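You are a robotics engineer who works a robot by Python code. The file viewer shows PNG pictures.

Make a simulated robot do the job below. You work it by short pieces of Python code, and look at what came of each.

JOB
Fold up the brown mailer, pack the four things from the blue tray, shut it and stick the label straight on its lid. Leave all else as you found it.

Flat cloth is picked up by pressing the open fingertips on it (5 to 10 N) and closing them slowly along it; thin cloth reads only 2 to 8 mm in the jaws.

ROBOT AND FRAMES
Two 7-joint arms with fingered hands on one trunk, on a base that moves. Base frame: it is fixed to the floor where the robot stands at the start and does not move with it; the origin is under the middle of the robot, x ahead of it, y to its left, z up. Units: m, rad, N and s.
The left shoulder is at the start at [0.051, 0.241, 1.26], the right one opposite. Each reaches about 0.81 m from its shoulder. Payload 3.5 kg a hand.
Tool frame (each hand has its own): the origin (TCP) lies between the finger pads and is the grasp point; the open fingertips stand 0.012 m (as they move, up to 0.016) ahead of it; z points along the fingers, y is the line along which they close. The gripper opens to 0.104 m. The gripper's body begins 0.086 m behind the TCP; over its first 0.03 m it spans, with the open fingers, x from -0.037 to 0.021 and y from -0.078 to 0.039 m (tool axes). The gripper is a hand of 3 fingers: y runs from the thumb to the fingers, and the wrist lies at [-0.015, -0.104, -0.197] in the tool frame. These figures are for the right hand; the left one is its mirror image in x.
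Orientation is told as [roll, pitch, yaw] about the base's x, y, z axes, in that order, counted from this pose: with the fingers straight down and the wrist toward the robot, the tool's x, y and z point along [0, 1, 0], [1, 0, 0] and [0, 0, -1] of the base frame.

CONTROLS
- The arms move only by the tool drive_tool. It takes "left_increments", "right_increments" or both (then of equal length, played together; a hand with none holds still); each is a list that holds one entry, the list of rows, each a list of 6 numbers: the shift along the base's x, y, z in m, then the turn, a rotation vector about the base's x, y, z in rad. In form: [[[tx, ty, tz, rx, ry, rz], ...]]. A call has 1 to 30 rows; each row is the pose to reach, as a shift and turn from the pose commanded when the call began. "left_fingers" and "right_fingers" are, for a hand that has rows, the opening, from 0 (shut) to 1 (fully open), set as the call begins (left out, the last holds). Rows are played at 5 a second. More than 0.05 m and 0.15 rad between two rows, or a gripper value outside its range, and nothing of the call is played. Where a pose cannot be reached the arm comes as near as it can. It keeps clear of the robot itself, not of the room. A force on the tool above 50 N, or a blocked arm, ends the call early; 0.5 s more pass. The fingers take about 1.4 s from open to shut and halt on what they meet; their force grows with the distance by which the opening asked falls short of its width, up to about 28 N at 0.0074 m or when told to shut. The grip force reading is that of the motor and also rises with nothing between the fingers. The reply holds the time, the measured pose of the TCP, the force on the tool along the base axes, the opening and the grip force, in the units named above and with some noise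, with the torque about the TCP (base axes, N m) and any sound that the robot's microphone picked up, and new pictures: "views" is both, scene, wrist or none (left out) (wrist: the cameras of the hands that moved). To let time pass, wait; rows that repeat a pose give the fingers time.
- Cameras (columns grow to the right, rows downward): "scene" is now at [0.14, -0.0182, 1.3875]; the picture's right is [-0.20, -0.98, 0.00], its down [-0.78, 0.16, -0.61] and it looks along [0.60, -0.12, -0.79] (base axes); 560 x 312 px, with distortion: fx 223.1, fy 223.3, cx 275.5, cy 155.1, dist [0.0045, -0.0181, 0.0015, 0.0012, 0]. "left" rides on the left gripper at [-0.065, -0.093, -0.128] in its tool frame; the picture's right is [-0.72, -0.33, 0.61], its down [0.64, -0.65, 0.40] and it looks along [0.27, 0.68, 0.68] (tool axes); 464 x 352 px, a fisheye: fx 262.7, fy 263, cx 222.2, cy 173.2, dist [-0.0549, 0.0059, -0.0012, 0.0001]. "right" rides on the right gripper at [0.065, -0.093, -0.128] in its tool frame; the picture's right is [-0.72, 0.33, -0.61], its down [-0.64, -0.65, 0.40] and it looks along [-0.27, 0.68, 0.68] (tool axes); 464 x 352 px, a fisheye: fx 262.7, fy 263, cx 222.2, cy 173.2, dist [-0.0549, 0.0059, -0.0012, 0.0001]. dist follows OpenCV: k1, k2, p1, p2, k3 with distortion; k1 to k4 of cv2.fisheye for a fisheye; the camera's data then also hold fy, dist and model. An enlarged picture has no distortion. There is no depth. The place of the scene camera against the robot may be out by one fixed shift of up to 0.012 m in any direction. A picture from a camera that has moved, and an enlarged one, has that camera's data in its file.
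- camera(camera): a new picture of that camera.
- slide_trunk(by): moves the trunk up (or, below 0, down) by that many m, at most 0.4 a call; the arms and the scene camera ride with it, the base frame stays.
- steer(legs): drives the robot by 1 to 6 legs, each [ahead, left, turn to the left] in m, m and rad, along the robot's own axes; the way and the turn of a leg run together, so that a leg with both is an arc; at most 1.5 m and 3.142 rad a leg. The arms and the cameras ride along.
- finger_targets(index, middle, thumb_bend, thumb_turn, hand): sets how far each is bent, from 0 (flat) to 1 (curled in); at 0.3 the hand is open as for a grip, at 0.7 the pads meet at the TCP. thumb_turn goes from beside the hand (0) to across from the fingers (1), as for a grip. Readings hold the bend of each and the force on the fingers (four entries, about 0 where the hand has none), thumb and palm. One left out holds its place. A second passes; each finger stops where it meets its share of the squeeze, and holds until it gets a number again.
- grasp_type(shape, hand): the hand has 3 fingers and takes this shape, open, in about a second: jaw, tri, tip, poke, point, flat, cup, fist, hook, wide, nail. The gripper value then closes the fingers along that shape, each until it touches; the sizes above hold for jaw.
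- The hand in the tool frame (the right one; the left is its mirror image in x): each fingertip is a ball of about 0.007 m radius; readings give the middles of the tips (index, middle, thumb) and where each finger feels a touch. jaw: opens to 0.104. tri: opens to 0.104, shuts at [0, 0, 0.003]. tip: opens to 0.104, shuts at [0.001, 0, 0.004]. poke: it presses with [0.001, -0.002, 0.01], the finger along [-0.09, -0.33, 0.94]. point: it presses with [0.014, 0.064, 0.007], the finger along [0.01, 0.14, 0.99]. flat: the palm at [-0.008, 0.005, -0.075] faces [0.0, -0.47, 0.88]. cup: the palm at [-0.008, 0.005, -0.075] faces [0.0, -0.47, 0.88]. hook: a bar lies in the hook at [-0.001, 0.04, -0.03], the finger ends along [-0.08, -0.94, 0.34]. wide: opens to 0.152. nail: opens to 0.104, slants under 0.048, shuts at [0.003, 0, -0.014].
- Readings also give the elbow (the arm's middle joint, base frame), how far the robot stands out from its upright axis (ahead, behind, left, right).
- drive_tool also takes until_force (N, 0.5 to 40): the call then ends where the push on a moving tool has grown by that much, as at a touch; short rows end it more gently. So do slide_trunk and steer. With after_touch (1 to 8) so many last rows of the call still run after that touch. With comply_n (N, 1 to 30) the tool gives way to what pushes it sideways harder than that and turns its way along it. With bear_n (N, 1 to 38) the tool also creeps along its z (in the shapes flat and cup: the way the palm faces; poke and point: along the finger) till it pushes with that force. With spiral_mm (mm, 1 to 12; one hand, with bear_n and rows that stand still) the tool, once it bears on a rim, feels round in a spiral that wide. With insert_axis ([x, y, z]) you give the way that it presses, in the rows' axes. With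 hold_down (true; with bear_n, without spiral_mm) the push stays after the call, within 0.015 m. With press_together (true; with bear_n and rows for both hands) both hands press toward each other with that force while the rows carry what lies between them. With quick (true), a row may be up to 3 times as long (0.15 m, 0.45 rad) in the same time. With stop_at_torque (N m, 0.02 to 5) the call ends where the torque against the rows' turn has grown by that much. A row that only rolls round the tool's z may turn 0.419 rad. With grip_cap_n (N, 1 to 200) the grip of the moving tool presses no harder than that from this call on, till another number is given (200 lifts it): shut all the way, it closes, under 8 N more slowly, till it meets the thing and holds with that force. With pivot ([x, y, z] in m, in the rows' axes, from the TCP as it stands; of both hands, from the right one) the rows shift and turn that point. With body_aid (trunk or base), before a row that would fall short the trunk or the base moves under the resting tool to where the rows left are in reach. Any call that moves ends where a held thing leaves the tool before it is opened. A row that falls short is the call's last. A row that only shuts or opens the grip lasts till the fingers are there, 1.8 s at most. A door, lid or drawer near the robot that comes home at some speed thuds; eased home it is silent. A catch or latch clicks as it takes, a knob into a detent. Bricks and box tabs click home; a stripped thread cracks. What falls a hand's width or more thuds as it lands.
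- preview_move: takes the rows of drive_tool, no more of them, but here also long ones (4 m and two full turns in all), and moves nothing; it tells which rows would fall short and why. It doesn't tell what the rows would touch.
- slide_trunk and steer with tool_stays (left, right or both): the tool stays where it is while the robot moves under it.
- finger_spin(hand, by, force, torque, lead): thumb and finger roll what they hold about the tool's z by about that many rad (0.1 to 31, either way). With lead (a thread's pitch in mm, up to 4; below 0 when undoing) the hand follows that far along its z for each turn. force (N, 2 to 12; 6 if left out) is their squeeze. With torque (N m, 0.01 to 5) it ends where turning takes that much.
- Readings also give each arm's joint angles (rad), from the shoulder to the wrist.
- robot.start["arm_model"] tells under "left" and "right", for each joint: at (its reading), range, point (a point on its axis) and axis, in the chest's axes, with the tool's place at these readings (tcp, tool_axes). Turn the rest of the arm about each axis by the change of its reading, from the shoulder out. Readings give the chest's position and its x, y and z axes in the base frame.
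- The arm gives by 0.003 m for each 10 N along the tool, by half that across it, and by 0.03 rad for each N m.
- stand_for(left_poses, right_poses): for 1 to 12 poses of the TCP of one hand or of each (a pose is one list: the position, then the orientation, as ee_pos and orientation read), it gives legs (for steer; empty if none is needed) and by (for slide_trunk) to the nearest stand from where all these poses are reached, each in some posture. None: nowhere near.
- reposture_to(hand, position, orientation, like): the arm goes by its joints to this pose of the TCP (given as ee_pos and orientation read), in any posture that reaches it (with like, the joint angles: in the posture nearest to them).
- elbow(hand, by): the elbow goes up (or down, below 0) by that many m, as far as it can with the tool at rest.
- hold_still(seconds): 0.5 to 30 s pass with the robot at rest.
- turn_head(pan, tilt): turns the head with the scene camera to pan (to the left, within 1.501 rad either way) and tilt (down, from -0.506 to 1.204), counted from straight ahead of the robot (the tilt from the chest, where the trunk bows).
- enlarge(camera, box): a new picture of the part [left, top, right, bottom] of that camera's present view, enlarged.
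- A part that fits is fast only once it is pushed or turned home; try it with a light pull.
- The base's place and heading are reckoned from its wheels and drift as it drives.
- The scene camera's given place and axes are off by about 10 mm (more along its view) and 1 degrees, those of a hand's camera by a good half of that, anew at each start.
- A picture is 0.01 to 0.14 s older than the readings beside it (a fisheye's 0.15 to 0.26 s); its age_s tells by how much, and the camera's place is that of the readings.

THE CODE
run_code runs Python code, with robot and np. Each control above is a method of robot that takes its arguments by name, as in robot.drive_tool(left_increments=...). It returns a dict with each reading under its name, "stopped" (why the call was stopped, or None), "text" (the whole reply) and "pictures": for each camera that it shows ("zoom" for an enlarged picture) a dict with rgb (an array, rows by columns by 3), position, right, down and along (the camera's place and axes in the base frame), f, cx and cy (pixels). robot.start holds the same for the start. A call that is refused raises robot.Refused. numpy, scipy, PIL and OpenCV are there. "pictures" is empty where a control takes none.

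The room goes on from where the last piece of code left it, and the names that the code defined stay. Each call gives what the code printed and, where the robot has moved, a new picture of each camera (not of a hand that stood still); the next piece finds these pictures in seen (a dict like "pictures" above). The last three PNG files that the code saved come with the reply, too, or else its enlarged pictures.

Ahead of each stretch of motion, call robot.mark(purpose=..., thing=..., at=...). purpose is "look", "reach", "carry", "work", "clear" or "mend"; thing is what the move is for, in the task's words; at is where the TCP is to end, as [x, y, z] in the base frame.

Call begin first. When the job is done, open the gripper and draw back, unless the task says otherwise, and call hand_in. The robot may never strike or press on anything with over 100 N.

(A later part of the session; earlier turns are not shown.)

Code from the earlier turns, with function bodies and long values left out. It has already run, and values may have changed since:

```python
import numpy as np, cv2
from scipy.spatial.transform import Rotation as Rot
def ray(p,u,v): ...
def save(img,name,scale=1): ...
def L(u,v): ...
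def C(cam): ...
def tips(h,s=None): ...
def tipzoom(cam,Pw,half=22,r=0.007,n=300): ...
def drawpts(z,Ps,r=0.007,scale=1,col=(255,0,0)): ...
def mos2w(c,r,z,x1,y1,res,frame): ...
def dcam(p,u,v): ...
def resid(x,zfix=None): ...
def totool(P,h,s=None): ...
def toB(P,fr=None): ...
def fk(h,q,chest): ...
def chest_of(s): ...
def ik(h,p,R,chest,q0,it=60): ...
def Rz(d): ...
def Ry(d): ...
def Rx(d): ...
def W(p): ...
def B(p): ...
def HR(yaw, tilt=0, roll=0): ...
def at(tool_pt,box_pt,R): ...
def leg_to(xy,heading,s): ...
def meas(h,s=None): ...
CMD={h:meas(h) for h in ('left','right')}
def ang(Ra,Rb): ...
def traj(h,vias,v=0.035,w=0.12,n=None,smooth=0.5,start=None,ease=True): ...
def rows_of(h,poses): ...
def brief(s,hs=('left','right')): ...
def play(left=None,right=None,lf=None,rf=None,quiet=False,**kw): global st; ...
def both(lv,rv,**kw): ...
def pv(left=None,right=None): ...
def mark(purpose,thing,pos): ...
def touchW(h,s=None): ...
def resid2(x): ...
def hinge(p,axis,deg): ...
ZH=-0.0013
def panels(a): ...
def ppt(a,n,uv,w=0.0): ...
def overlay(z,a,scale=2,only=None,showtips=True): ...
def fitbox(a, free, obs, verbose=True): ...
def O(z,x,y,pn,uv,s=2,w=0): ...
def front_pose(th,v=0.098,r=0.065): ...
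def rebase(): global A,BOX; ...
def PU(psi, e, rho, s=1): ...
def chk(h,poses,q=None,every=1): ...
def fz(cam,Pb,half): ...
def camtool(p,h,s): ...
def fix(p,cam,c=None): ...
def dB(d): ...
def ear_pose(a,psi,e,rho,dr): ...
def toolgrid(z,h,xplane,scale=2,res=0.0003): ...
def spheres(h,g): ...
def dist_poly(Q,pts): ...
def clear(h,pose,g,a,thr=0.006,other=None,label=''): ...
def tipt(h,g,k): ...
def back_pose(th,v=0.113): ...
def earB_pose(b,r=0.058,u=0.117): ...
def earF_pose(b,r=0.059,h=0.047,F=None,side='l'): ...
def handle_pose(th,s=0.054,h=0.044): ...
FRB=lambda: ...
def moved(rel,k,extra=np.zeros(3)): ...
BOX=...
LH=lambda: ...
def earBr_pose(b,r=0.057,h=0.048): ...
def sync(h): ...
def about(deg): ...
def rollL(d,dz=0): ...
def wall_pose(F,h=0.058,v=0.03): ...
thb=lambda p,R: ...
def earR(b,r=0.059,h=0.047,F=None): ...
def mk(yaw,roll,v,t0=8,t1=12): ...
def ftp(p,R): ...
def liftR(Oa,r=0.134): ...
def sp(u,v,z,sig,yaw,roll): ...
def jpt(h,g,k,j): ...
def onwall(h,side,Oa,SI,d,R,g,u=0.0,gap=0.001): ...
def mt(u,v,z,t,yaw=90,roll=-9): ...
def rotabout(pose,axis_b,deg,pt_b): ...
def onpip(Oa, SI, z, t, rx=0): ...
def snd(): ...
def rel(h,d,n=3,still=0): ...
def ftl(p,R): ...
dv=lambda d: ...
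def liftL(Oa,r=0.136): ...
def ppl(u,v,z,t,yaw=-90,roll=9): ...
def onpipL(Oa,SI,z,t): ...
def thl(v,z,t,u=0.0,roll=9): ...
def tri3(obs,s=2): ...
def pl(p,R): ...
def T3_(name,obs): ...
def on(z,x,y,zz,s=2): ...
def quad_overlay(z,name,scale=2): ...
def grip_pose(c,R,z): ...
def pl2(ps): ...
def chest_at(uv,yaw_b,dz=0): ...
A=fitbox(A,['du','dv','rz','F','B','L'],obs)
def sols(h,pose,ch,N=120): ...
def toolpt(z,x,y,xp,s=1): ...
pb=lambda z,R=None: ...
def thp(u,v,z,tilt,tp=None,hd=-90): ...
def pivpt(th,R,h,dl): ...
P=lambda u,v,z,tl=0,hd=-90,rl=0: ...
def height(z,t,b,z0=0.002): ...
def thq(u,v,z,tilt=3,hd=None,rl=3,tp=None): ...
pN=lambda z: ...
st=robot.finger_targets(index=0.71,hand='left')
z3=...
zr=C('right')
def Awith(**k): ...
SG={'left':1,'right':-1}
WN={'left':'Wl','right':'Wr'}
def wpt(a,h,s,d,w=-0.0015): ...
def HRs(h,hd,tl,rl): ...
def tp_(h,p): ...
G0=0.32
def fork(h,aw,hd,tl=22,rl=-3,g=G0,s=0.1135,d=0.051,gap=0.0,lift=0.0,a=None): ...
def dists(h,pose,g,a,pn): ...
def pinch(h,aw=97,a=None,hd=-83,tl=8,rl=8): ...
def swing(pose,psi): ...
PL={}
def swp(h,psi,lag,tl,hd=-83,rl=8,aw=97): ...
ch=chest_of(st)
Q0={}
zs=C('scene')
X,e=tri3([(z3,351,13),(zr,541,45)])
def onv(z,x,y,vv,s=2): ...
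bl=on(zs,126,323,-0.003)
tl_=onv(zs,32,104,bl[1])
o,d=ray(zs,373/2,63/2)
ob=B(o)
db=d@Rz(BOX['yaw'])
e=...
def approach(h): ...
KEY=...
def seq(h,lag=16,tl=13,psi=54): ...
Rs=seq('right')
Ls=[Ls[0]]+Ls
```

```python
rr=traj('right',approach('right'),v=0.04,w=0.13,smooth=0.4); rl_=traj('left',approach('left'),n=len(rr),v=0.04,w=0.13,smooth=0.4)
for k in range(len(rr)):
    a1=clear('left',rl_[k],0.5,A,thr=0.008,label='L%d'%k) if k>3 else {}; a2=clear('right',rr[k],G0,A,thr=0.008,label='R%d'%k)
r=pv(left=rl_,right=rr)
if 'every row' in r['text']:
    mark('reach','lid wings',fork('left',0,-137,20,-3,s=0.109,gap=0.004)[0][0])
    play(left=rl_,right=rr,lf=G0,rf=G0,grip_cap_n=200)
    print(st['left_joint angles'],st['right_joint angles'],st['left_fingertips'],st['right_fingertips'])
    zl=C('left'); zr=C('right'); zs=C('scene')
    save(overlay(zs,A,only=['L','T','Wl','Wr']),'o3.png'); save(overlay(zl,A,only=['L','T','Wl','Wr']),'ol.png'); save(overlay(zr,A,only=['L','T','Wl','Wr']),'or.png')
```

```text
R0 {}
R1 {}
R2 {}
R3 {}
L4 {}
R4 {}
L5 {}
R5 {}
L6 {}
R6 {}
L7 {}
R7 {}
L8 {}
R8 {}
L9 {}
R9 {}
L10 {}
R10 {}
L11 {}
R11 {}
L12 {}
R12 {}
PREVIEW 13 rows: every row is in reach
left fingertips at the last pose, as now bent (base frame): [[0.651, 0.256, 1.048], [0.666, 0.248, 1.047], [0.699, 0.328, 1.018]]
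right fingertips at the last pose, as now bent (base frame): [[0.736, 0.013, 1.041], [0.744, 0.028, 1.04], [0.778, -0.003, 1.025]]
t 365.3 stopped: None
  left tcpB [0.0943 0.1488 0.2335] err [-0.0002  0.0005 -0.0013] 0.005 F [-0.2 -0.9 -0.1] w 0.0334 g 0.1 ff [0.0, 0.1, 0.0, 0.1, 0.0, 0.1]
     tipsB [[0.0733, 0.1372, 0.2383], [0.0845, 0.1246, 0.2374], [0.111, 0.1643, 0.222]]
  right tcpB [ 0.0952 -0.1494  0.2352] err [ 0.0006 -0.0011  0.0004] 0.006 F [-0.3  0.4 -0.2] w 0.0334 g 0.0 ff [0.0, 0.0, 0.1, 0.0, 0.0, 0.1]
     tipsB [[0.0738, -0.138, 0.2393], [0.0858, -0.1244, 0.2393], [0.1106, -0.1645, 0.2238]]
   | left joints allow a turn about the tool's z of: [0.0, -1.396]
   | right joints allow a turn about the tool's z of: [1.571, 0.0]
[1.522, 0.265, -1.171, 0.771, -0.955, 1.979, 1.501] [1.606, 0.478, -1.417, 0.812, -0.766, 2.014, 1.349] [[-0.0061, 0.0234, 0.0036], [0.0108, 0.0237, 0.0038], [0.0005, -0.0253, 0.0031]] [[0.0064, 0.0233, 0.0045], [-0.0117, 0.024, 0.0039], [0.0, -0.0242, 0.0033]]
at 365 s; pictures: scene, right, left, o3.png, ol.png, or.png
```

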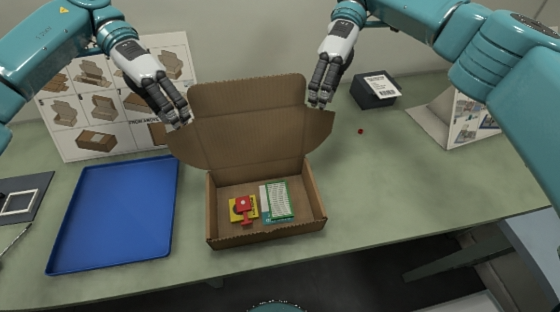

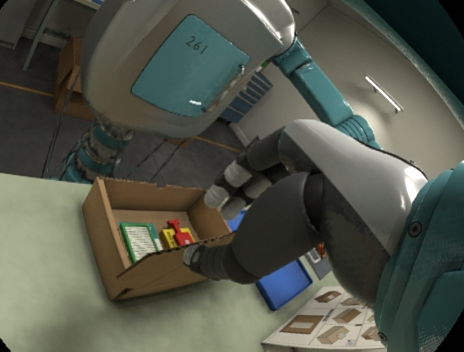

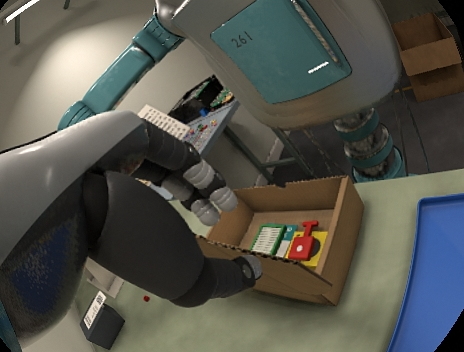

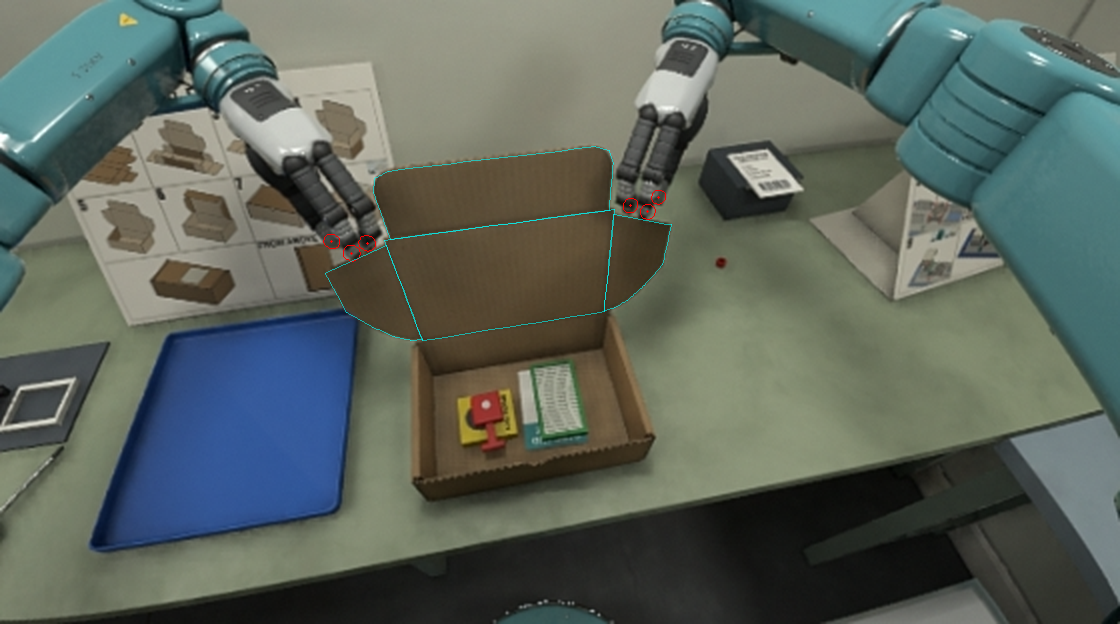

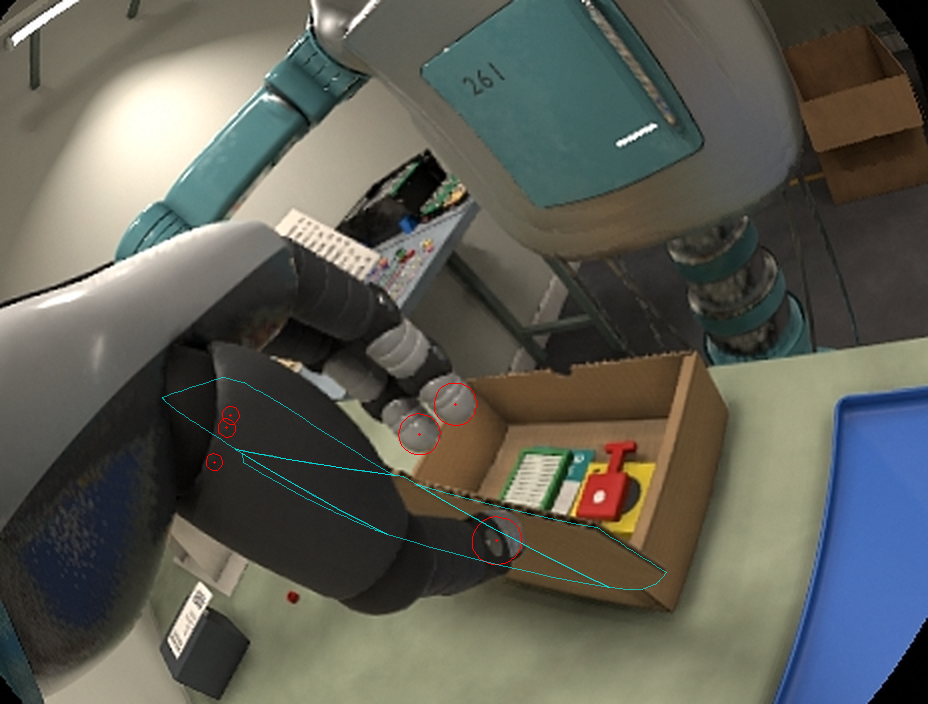

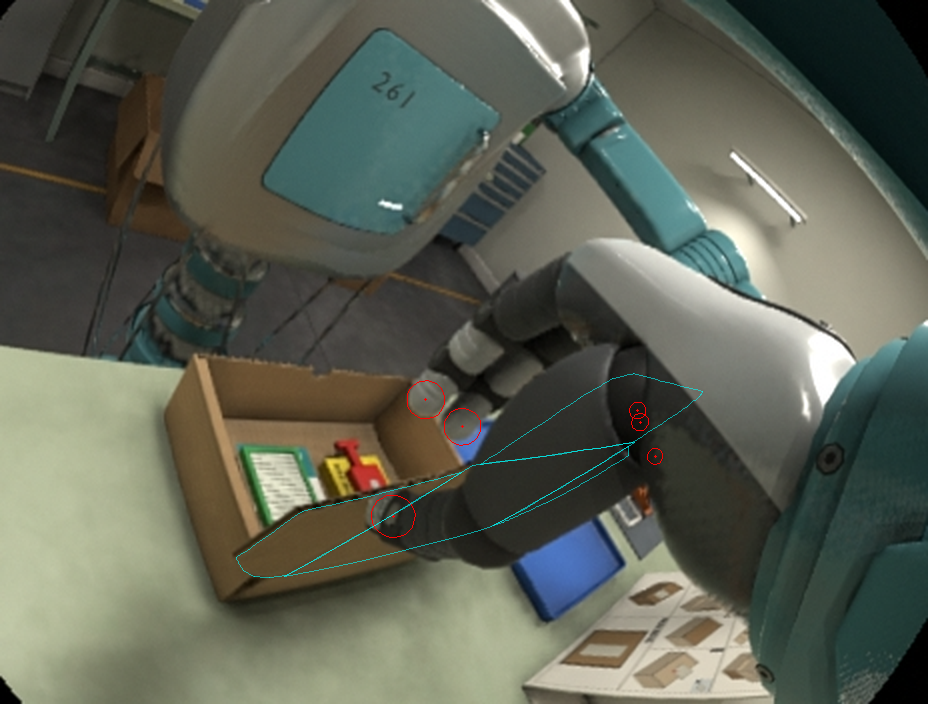

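```python
RW={}
for h in PL:
    f=[fork(h,aw,hd,t_,rl,s=0.109,gap=gap)[0] for aw,hd,t_,rl,gap in KEY]
    down=traj(h,[fork(h,0,-137,20,-3,s=0.109,gap=0.005)[0]],v=0.012,w=0.1)
    RW[h]=down+traj(h,f[1:],v=0.008,w=0.11,n=13,smooth=0.3,start=down[-1])
print(len(RW['left']),len(RW['right']))
r=pv(left=RW['left'],right=RW['right'])
if 'every row' in r['text'] and len(RW['left'])==len(RW['right']):
    mark('work','lid wings',RW['left'][-1][0])
    play(left=RW['left'],right=RW['right']); snd()
    print(st['left_joint angles'],st['right_joint angles'])
    a=Awith(Wl=74,Wr=74)
    z3=fz('scene',(0.06,0.0,0.17),95); zl=C('left'); zr=C('right')
    save(overlay(z3,a,only=['L','T','Wl','Wr','Sl','Sr','F']),'o3.png'); save(overlay(zl,a,only=['L','T','Wl','Wr','Sl','Sr']),'ol.png'); save(overlay(zr,a,only=['L','T','Wl','Wr','Sl','Sr']),'or.png')
```

```text
18 18
PREVIEW 18 rows: every row is in reach
left fingertips at the last pose, as now bent (base frame): [[0.65, 0.219, 0.994], [0.665, 0.226, 0.997], [0.637, 0.266, 0.989]]
right fingertips at the last pose, as now bent (base frame): [[0.696, 0.054, 0.994], [0.713, 0.056, 0.996], [0.71, 0.008, 0.988]]
t 369.4 stopped: None
  left tcpB [0.0496 0.112  0.1938] err [-0.0002  0.0007  0.0001] 0.004 F [-0.7  4.1 -0.4] w 0.0334 g 0.1 ff [0.0, 0.0, 0.1, 0.0, 3.2, 0.1]
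     tipsB [[0.0469, 0.0877, 0.1932], [0.0636, 0.0898, 0.1953], [0.0461, 0.1363, 0.1872]]
  right tcpB [ 0.0492 -0.1104  0.193 ] err [-0.0007  0.001  -0.0007] 0.006 F [-0.7 -4.5 -0.2] w 0.0345 g 0.0 ff [0.0, 0.0, 0.0, 0.0, 3.1, 0.0]
     tipsB [[0.0464, -0.0861, 0.1913], [0.0642, -0.088, 0.1944], [0.0454, -0.1347, 0.1868]]
   | left_touch: [-, -, [-0.0038, -0.0194, 0.0023]]
   | right_touch: [-, -, [0.0049, -0.0203, 0.0027]]
   | left joints allow a turn about the tool's z of: [6.109, -0.175]
   | right joints allow a turn about the tool's z of: [0.175, -5.76]
SOUND: []
[1.363, 0.822, -1.272, 2.047, -1.634, 0.909, 2.793] [1.55, 1.108, -1.499, 2.068, -1.325, 0.794, 2.482]
at 370 s; pictures: scene, right, left, o3.png, ol.png, or.png
```

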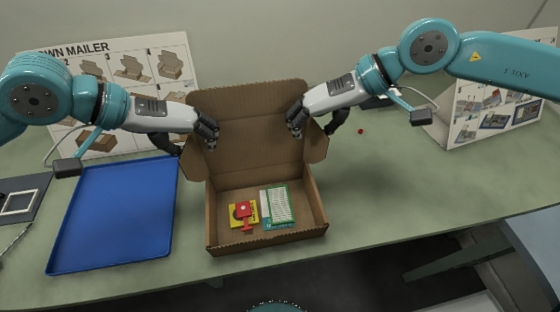

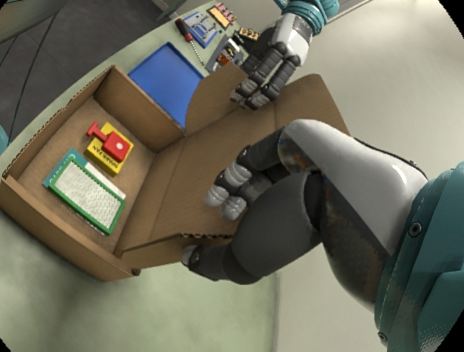

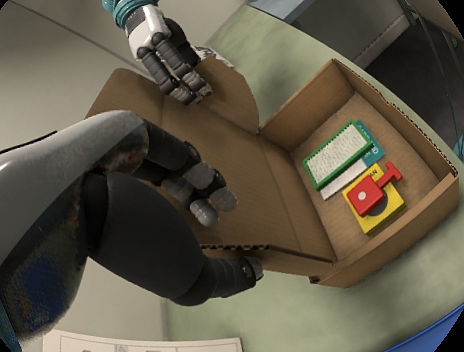

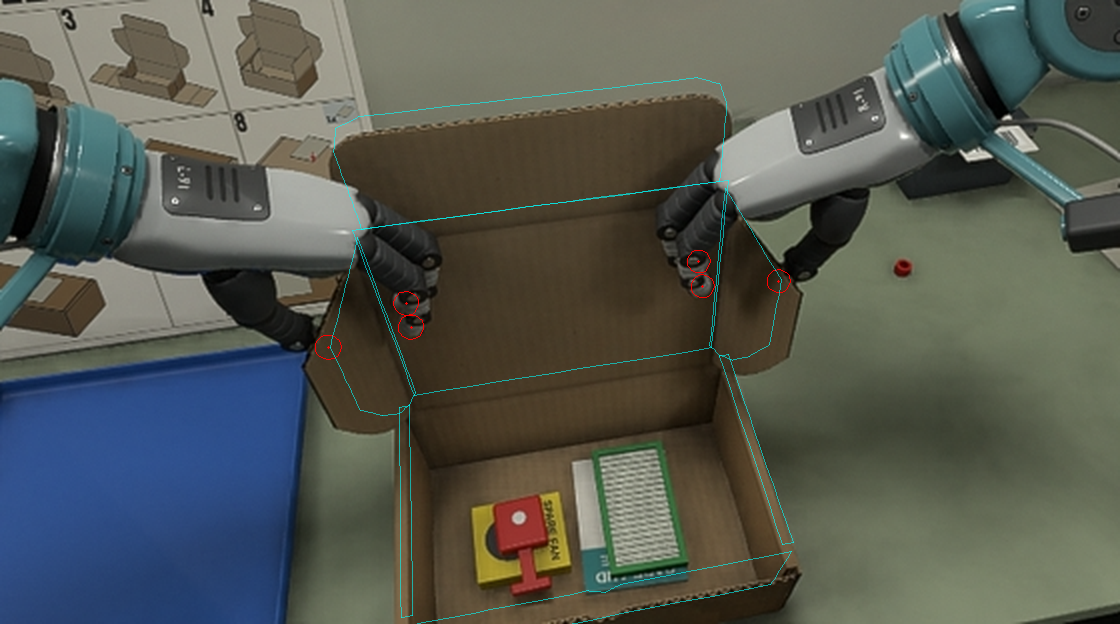

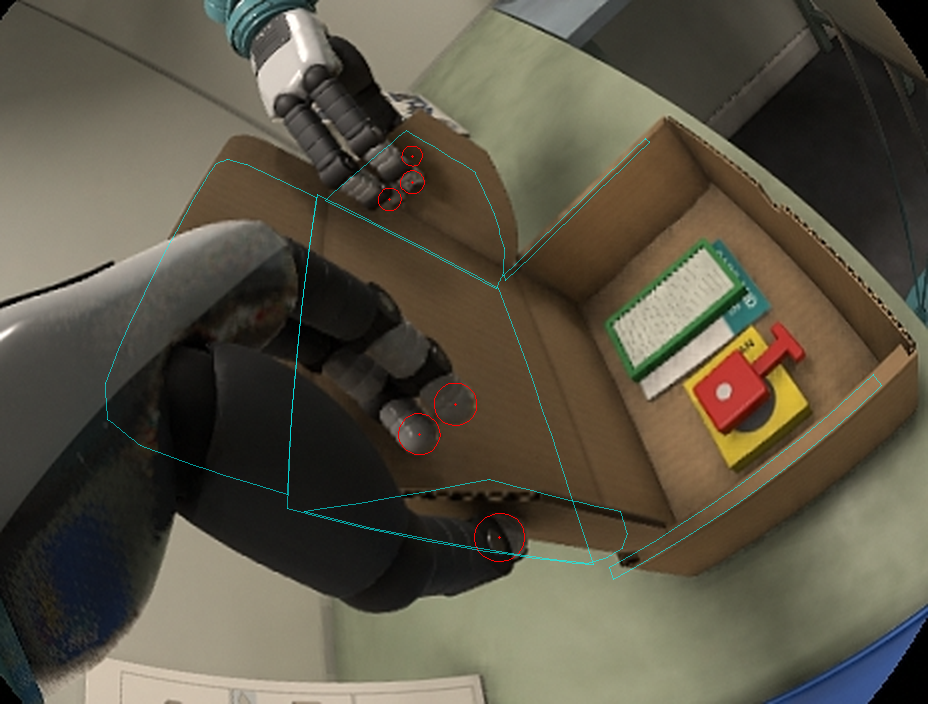

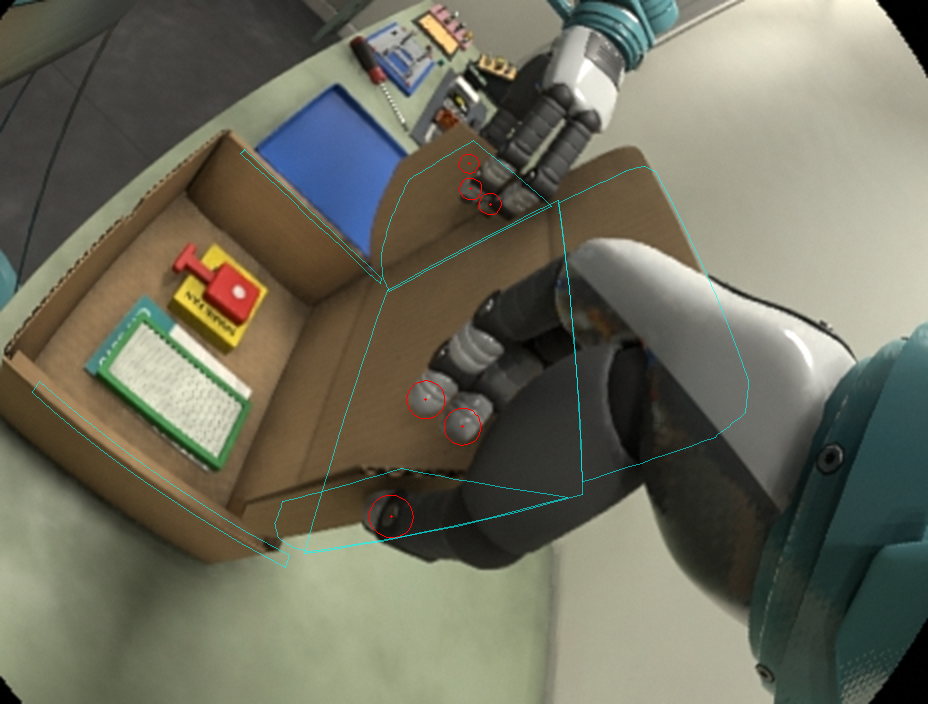

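```python
obs=[O(z3,303,365,'Wl',(.2788,.178)),O(z3,336,428,'Wl',(.2217,.178)),O(z3,802,293,'Wr',(.2788,-.178)),O(z3,790,357,'Wr',(.2217,-.178)),
 O(z3,798,568,'F',(-.154,-.1205),w=-0.0015),O(zl,665,118,'F',(-.154,-.1205),w=-0.0015),O(zl,914,343,'F',(-.154,.1205),w=-0.0015),O(zl,417,113,'Wr',(.2788,-.178)),
 O(zr,226,131,'F',(-.154,.1205),w=-0.0015),O(zr,6,352,'F',(-.154,-.1205),w=-0.0015),O(zr,459,124,'Wl',(.2788,.178)),O(zl,538,496,'Wl',(.2788,.178),w=-0.0015),O(zr,361,470,'Wr',(.2788,-.178),w=-0.0015),
 O(z3,708,95,'T',(.378,-.089)),O(z3,352,132,'T',(.378,.089))]
a=fitbox(Awith(Wl=62,Wr=62),['du','dv','rz','L','Wl','Wr','F'],obs)
save(overlay(z3,a,only=['L','T','Wl','Wr','Sl','Sr','F']),'o3.png'); save(overlay(zl,a,only=['L','T','Wl','Wr','Sl','Sr','F']),'ol.png'); save(overlay(zr,a,only=['L','T','Wl','Wr','Sl','Sr','F']),'or.png')
for h in PL: print(h,dists(h,meas(h),G0,a,WN[h]))
```

```text
{'du': -0.0162, 'dv': 0.0005, 'rz': 0.1355, 'L': -0.8816, 'Wl': 62.8818, 'Wr': 65.7469, 'F': 88.0692} res mm [2.4 2.3 0.5 1.7 3.9 1.8 2.5 0.4 0.9 1.8 3.3 2.  1.8 2.5 2.8]
left {'t_tip': [0.1104, 0.0374, -0.0071], 'i_tip': [0.1165, 0.0166, 0.0353], 'm_tip': [0.1198, 0.0028, 0.0263]}
right {'t_tip': [0.1097, 0.038, -0.0082], 'i_tip': [0.1155, 0.0189, 0.035], 'm_tip': [0.1187, 0.0047, 0.0266]}
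at 370 s; pictures: o3.png, ol.png, or.png
```

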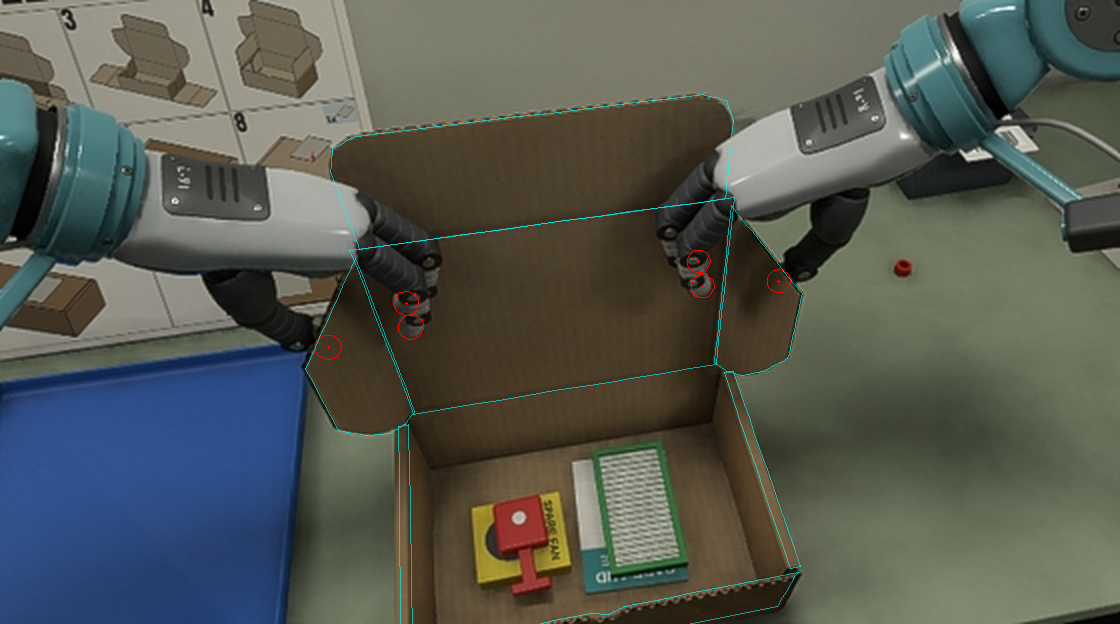

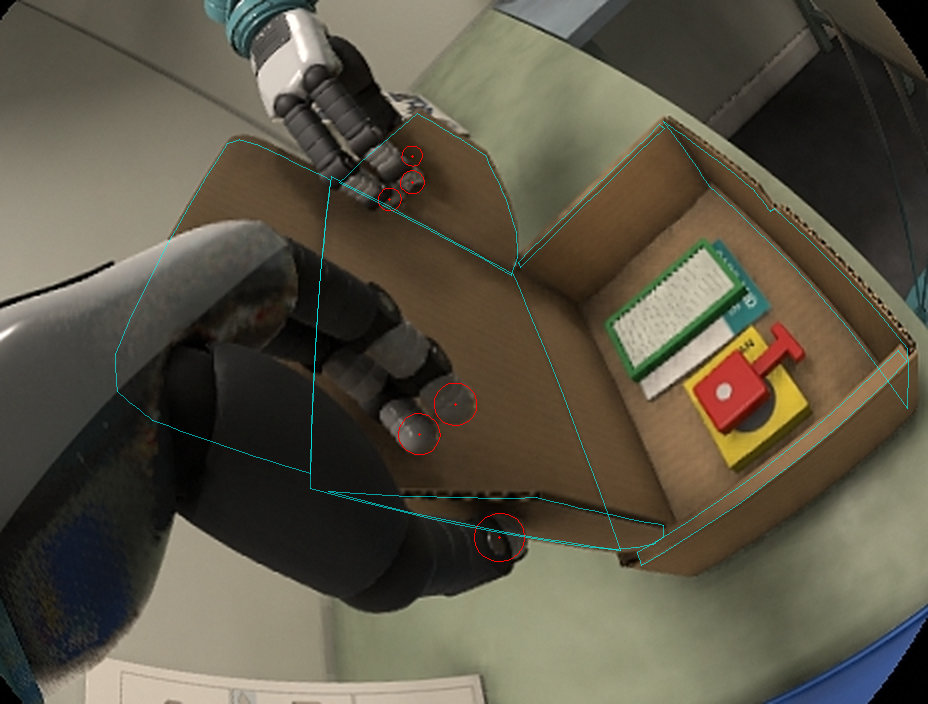

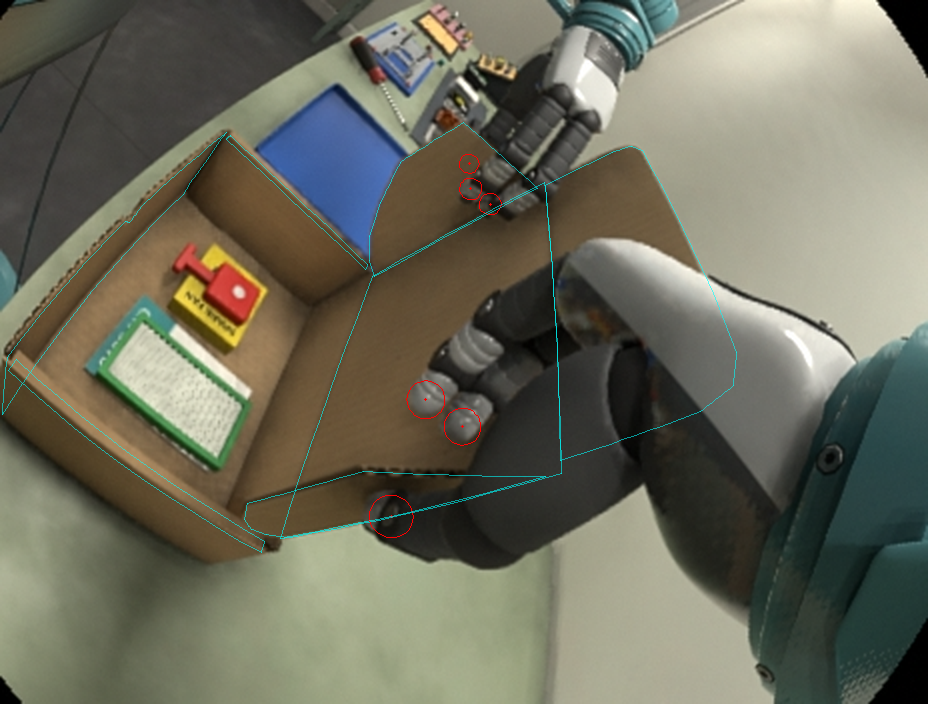

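```python
A.update(a); A['F']=87.0; rebase(); HP=ppt(A,'L',(0.155,0),ZH)
DP=0.037
def swp(h,psi,lag,tl,hd=-83,rl=11,aw=97,back=0.0,s=0.111):
    a=dict(A); a[WN[h]]=aw; a['L']=A['L']+psi; a['du']=back
    R=Rot.from_rotvec(dv((0,-1,0))*np.radians(psi-lag)).as_matrix()@HRs(h,hd,tl,rl)
    return (at((0,0,0.003),wpt(a,h,s,DP),R),R),a
RW={}
for h in PL:
    ps,a=swp(h,-1.5,0,8); print(h,B(CMD[h][0]).round(4),B(ps[0]).round(4)); clear(h,ps,0.03,a,thr=0.012,label='   ')
    RW[h]=traj(h,[ps],n=5)+[ps]*2
    pe,a=swp(h,54,12,12,back=0.03); clear(h,pe,0.03,a,thr=0.012,label='   end')
SW={h:[swp(h,54*f,12*f,8+4*f,back=0.03*max(0,(f-0.35)/0.65))[0] for f in np.linspace(0.125,1,8)] for h in PL}
r=pv(left=RW['left']+SW['left'],right=RW['right']+SW['right'])
if 'every row' in r['text']:
    mark('work','lid wings',RW['left'][-1][0])
    play(left=RW['left'],right=RW['right'],lf=0.0,rf=0.0,grip_cap_n=20); snd()
    a=Awith(Wl=97,Wr=97)
    z3=fz('scene',(0.05,0.0,0.16),95); zl=C('left'); zr=C('right')
    save(overlay(z3,a,only=['L','T','Wl','Wr','Sl','Sr','F']),'o3.png'); save(overlay(zl,a,only=['L','T','Wl','Wr','Sl','Sr']),'ol.png'); save(overlay(zr,a,only=['L','T','Wl','Wr','Sl','Sr']),'or.png')
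```

```text
left [0.0663 0.1107 0.1937] [0.0602 0.1085 0.1919]
    {'m_tip|Wl': 0, 'i_tip|Wl': 0, 'i_dist|Wl': 1, 't_tip|Wl': 1, 't_dist|Wl': 3, 'm_dist|Wl': 3, 'i_mid|Wl': 6}
   end {'m_tip|Wl': 0, 'i_tip|Wl': 0, 'i_dist|Wl': 1, 't_tip|Wl': 1, 't_dist|Wl': 3, 'm_dist|Wl': 3, 'i_mid|Wl': 5}
right [ 0.0658 -0.112   0.1937] [ 0.0602 -0.1085  0.1919]
    {'m_tip|Wr': 0, 'i_tip|Wr': 0, 'i_dist|Wr': 1, 't_tip|Wr': 1, 't_dist|Wr': 3, 'm_dist|Wr': 3, 'i_mid|Wr': 6}
   end {'m_tip|Wr': 0, 'i_tip|Wr': 0, 'i_dist|Wr': 1, 't_tip|Wr': 1, 't_dist|Wr': 3, 'm_dist|Wr': 3, 'i_mid|Wr': 5}
PREVIEW 15 rows: every row is in reach
left fingertips at the last pose, as now bent (base frame): [[0.591, 0.2, 0.921], [0.6, 0.205, 0.935], [0.584, 0.248, 0.917]]
right fingertips at the last pose, as now bent (base frame): [[0.637, 0.04, 0.921], [0.647, 0.041, 0.934], [0.656, -0.005, 0.915]]
t 371.8 stopped: None
  left tcpB [0.0595 0.1081 0.1906] err [-0.0007 -0.0005 -0.0013] 0.010 F [ 0.7  3.6 -0.2] w 0.0102 g 20.1 ff [3.1, 0.5, 0.0, 0.0, 7.0, 0.0]
     tipsB [[0.0542, 0.1111, 0.1897], [0.0711, 0.1047, 0.1912], [0.0587, 0.1234, 0.187]]
  right tcpB [ 0.0595 -0.1082  0.1902] err [-0.0007  0.0003 -0.0017] 0.005 F [ 1.1 -4.1 -0.5] w 0.0106 g 20.3 ff [0.1, 0.0, 0.0, 0.0, 3.3, 0.1]
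     tipsB [[0.0553, -0.1049, 0.1871], [0.0715, -0.1074, 0.1896], [0.0578, -0.1288, 0.184]]
   | left_mean force: [-0.7, 3.13, 0.43]
   | left_touch: [[-0.0043, -0.0084, -0.0005], [0.0132, -0.0033, 0.0013], [-0.0015, -0.0101, 0.0024]]
   | right_mean force: [0.67, -2.79, 0.72]
   | right_touch: [-, -, [0.0028, -0.0159, 0.0028]]
   | left joints allow a turn about the tool's z of: [6.283, 0.0]
   | right joints allow a turn about the tool's z of: [0.175, -5.76]
SOUND: []
at 372 s; pictures: scene, right, left, o3.png, ol.png, or.png
```

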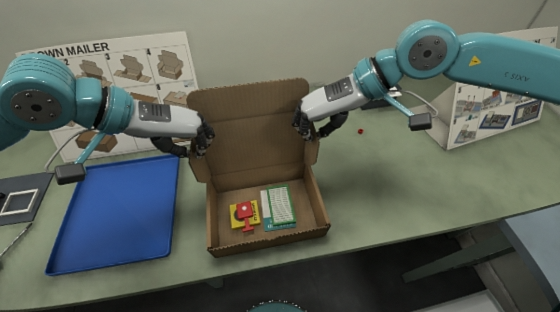

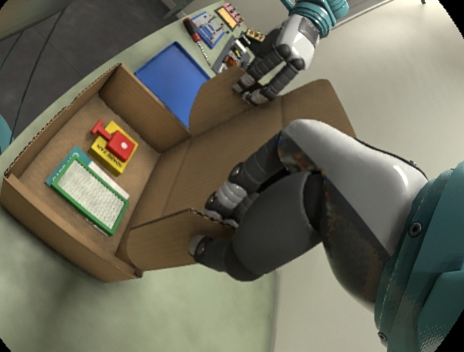

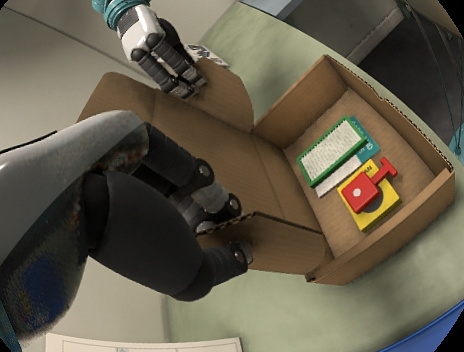

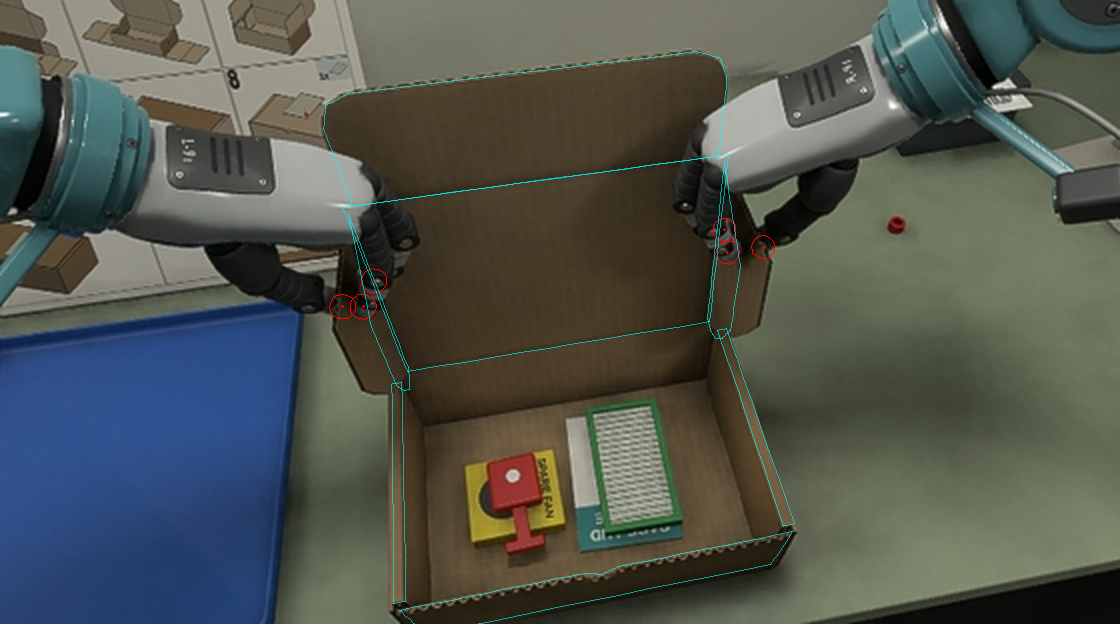

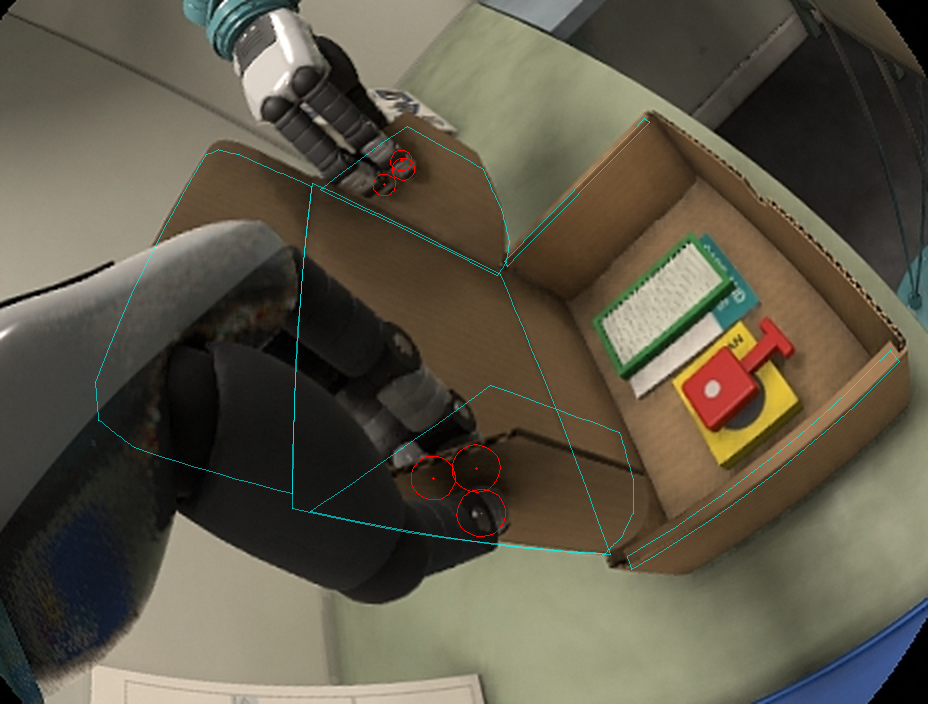

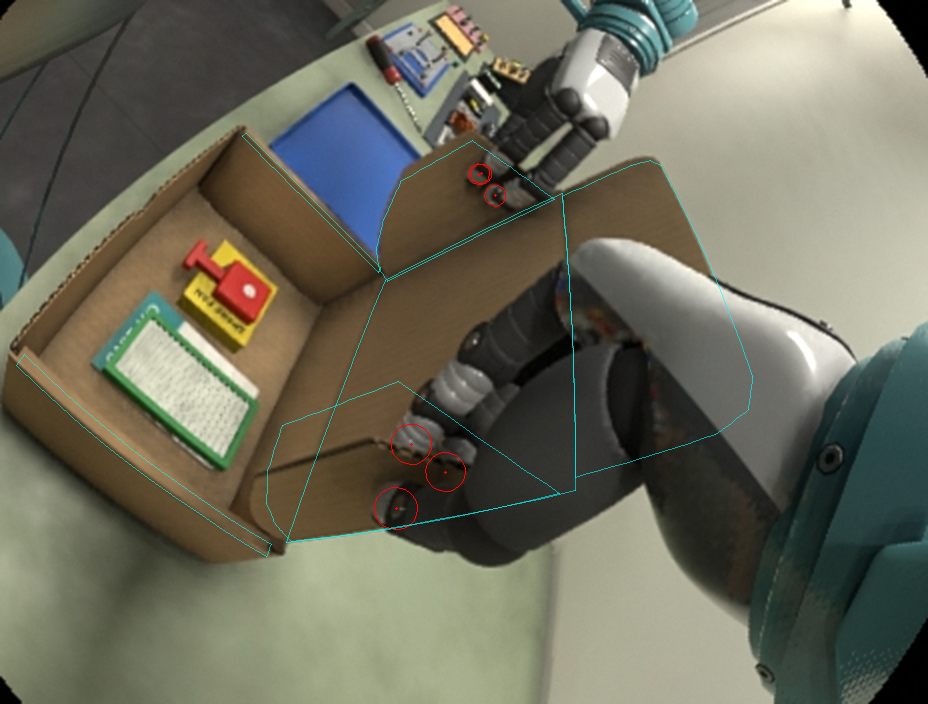

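```python
st=robot.hold_still(seconds=0.5); brief(st); print(st['left_fingertips'],st['right_fingertips'])
z3=fz('scene',(0.05,0.0,0.16),95); zl=C('left'); zr=C('right'); a=Awith(Wl=82,Wr=78)
save(overlay(z3,a,only=['L','T','Wl','Wr','Sl','Sr','F']),'o3.png'); save(overlay(zl,a,only=['L','T','Wl','Wr','Sl','Sr']),'ol.png'); save(overlay(zr,a,only=['L','T','Wl','Wr','Sl','Sr']),'or.png')
```

```text
t 372.6 stopped: None
  left tcpB [0.06   0.1069 0.1922] err [-0.0002 -0.0016  0.0003] 0.008 F [-1.4  0.4  0.2] w 0.0017 g 19.9 ff [9.6, 5.8, 0.0, 0.0, 16.0, 0.1]
     tipsB [[0.0545, 0.1103, 0.1906], [0.0722, 0.1064, 0.1911], [0.0596, 0.1225, 0.1884]]
  right tcpB [ 0.0598 -0.1081  0.1902] err [-0.0004  0.0005 -0.0017] 0.006 F [ 1.  -2.   1.4] w 0.0003 g 17.2 ff [9.2, 6.2, 0.0, 0.0, 16.8, 0.1]
     tipsB [[0.0544, -0.1106, 0.1863], [0.0696, -0.11, 0.1889], [0.0586, -0.1231, 0.1868]]
   | left_mean force: [-0.01, 0.74, 0.32]
   | left_touch: [[-0.0041, -0.0081, 0.0011], [0.0128, -0.0027, 0.0021], [-0.0009, -0.0101, 0.0019]]
   | right_mean force: [0.52, -1.0, 0.62]
   | right_touch: [[0.0052, -0.0084, 0.0016], [-0.0107, -0.0059, 0.0031], [0.001, -0.011, 0.0026]]
[[-0.0052, -0.0041, 0.0002], [0.0117, 0.0016, 0.0032], [0.0009, -0.0159, 0.0018]] [[0.0056, -0.0035, 0.0026], [-0.0096, -0.0011, 0.0028], [-0.0001, -0.0154, 0.0013]]
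at 373 s; pictures: scene, right, left, o3.png, ol.png, or.png
```

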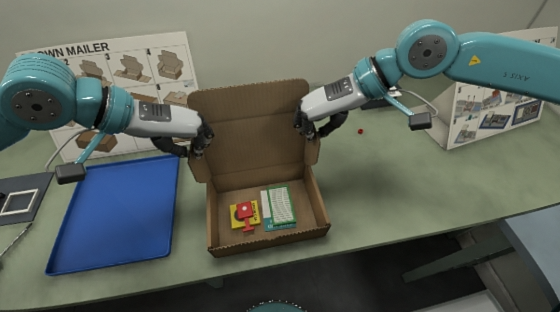

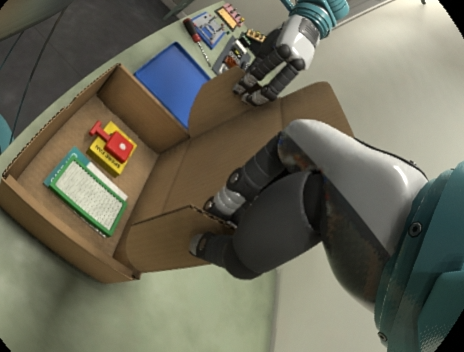

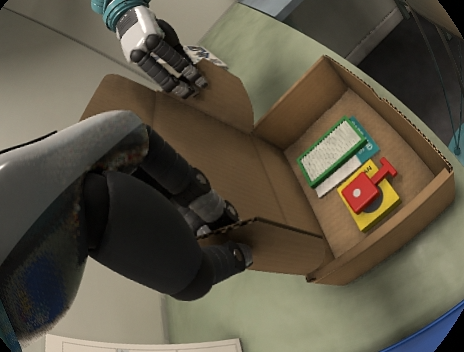

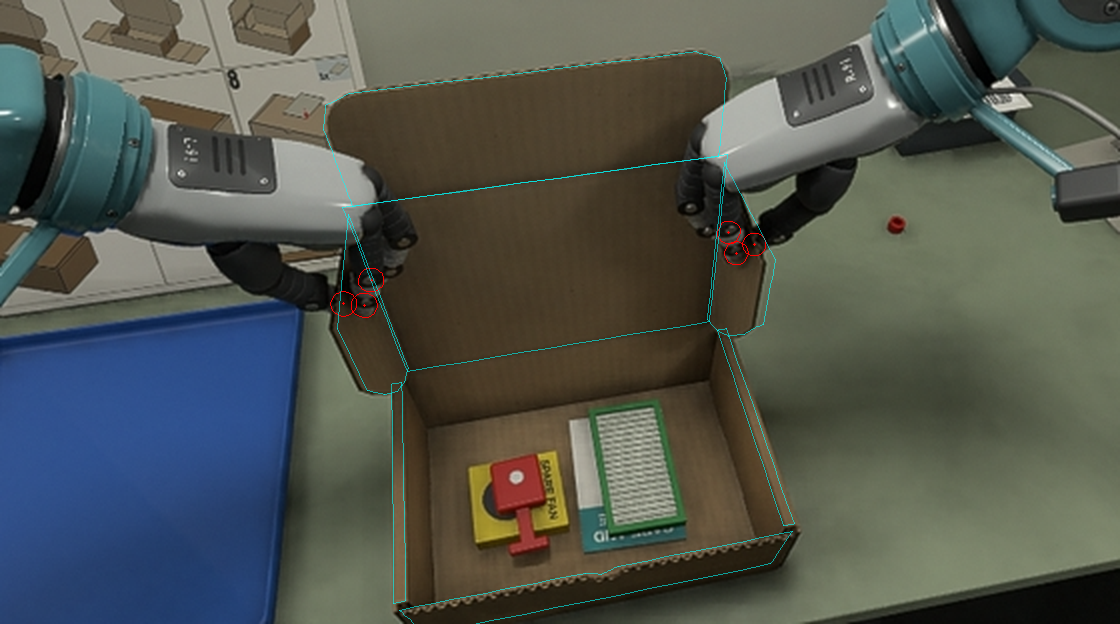

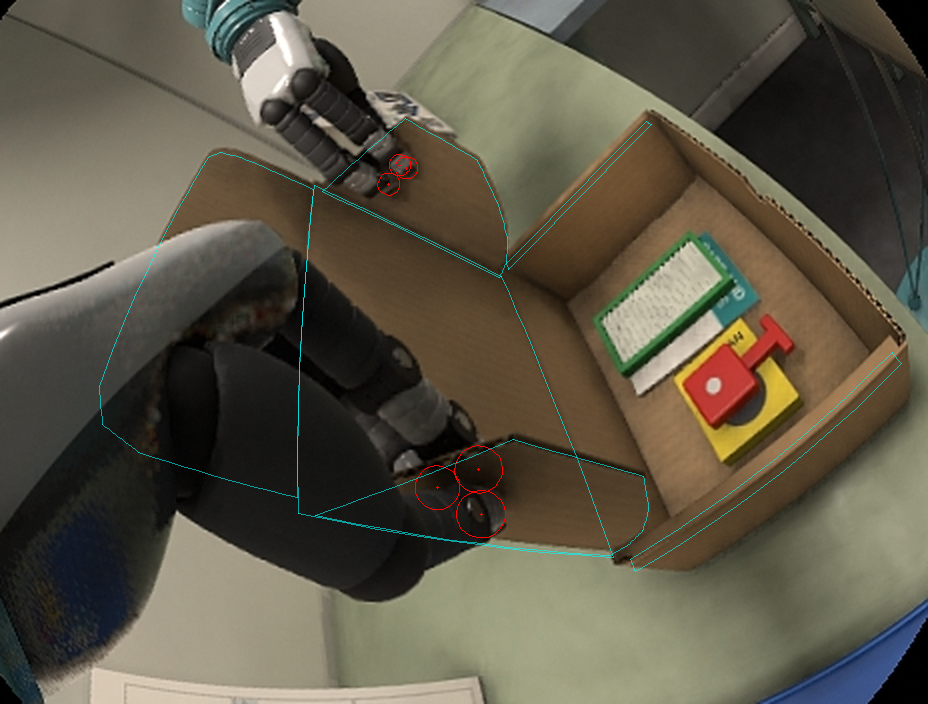

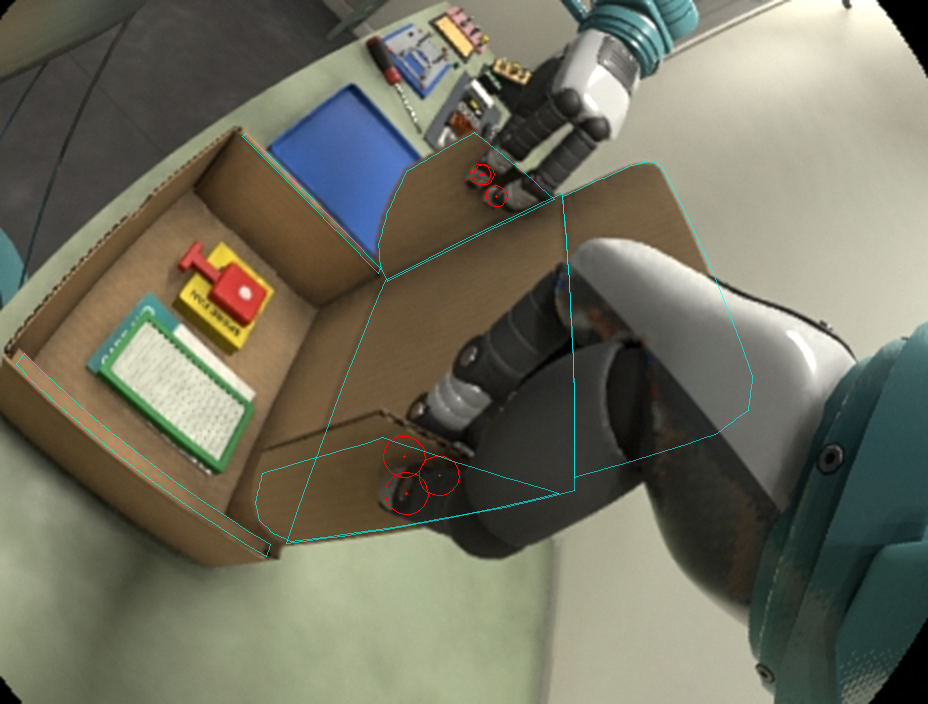

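```python
obs=[O(z3,331,327,'Wl',(.2788,.178),w=-0.0015),O(z3,361,391,'Wl',(.2217,.178),w=-0.0015),O(z3,767,261,'Wr',(.2788,-.178),w=-0.0015),O(z3,756,326,'Wr',(.2217,-.178),w=-0.0015),
 O(z3,799,530,'F',(-.154,-.1205),w=-0.0015),O(z3,398,608,'F',(-.154,.1205),w=-0.0015),O(zl,650,113,'F',(-.154,-.1205),w=-0.0015),O(zl,904,340,'F',(-.154,.1205),w=-0.0015),O(zl,406,116,'Wr',(.2788,-.178)),
 O(zr,237,130,'F',(-.154,.1205),w=-0.0015),O(zr,8,351,'F',(-.154,-.1205),w=-0.0015),O(zr,472,130,'Wl',(.2788,.178)),O(zl,516,437,'Wl',(.2788,.178),w=-0.0015),O(zr,381,413,'Wr',(.2788,-.178),w=-0.0015),
 O(z3,698,51,'T',(.378,-.089)),O(z3,346,94,'T',(.378,.089))]
a=fitbox(Awith(Wl=82,Wr=86),['du','dv','rz','L','Wl','Wr'],obs)
A.update(a); rebase(); HP=ppt(A,'L',(0.155,0),ZH)
PC={}; SD={}
for h in PL:
    ft=np.array(st[h+'_fingertips']); PC[h]=np.array([0,(ft[0,1]+ft[2,1])/2+0.0005,0.002]); p,R=meas(h)
    T,_=panels(A)[WN[h]]; l=(B(p+R@PC[h])-T[:3,3])@T[:3,:3]; SD[h]=(l[0]-0.155,abs(l[1])-0.1125); print(h,PC[h],np.round(SD[h],4),l[2].round(4))
def swp(h,psi,lag,tl,hd=-84,rl=11,aw=98,back=0.0,ds=0.0):
    a=dict(A); a[WN[h]]=aw; a['L']=A['L']+psi; a['du']=back
    R=Rot.from_rotvec(dv((0,-1,0))*np.radians(psi-lag)).as_matrix()@HRs(h,hd,tl,rl)
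    return (at(PC[h],wpt(a,h,SD[h][0]+ds,SD[h][1]),R),R),a
PSI=(180-A['B']-A['L'])-40; print('psi',PSI)
SW={}
for h in PL:
    s0=swp(h,0,0,8)[0]
    fs=np.array([0.03,0.09,0.18,0.28,0.38,0.48,0.58,0.68,0.78,0.88,0.96,1.0])
    SW[h]=traj(h,[s0],n=3)+[swp(h,PSI*f,11*f,8+4*f,back=0.03*max(0,(f-0.35)/0.65),ds=-0.001)[0] for f in fs]
    pe,a=swp(h,PSI,11,12,back=0.03); clear(h,pe,0.0,a,thr=0.010,label='   end')
r=pv(left=SW['left'],right=SW['right'])
```

```text
{'du': 0.0, 'dv': -0.0016, 'rz': 0.2157, 'L': -0.5923, 'Wl': 79.887, 'Wr': 85.5094} res mm [2.1 1.4 0.9 0.7 2.7 4.  1.9 0.9 3.3 1.8 0.8 1.6 2.4 2.4 0.9 2.6]
left [ 0.     -0.0095  0.002 ] [0.112  0.0345] -0.0001
right [ 0.     -0.0089  0.002 ] [0.11   0.0351] -0.0013
psi 54.78089999999999
   end {'t_dist|Wl': -8, 't_tip|Wl': -7, 't_mid|Wl': 4, 'm_tip|Wl': 8, 'i_tip|Wl': 8, 'i_dist|Wl': 9}
   end {'t_dist|Wr': -7, 't_tip|Wr': -7, 't_mid|Wr': 4, 'i_tip|Wr': 7, 'm_tip|Wr': 8, 'i_dist|Wr': 8}
PREVIEW 15 rows: every row is in reach
left fingertips at the last pose, as now bent (base frame): [[0.587, 0.216, 0.919], [0.599, 0.215, 0.933], [0.589, 0.228, 0.921]]
right fingertips at the last pose, as now bent (base frame): [[0.645, 0.022, 0.915], [0.654, 0.026, 0.928], [0.653, 0.011, 0.918]]
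at 373 s; pictures: scene
```

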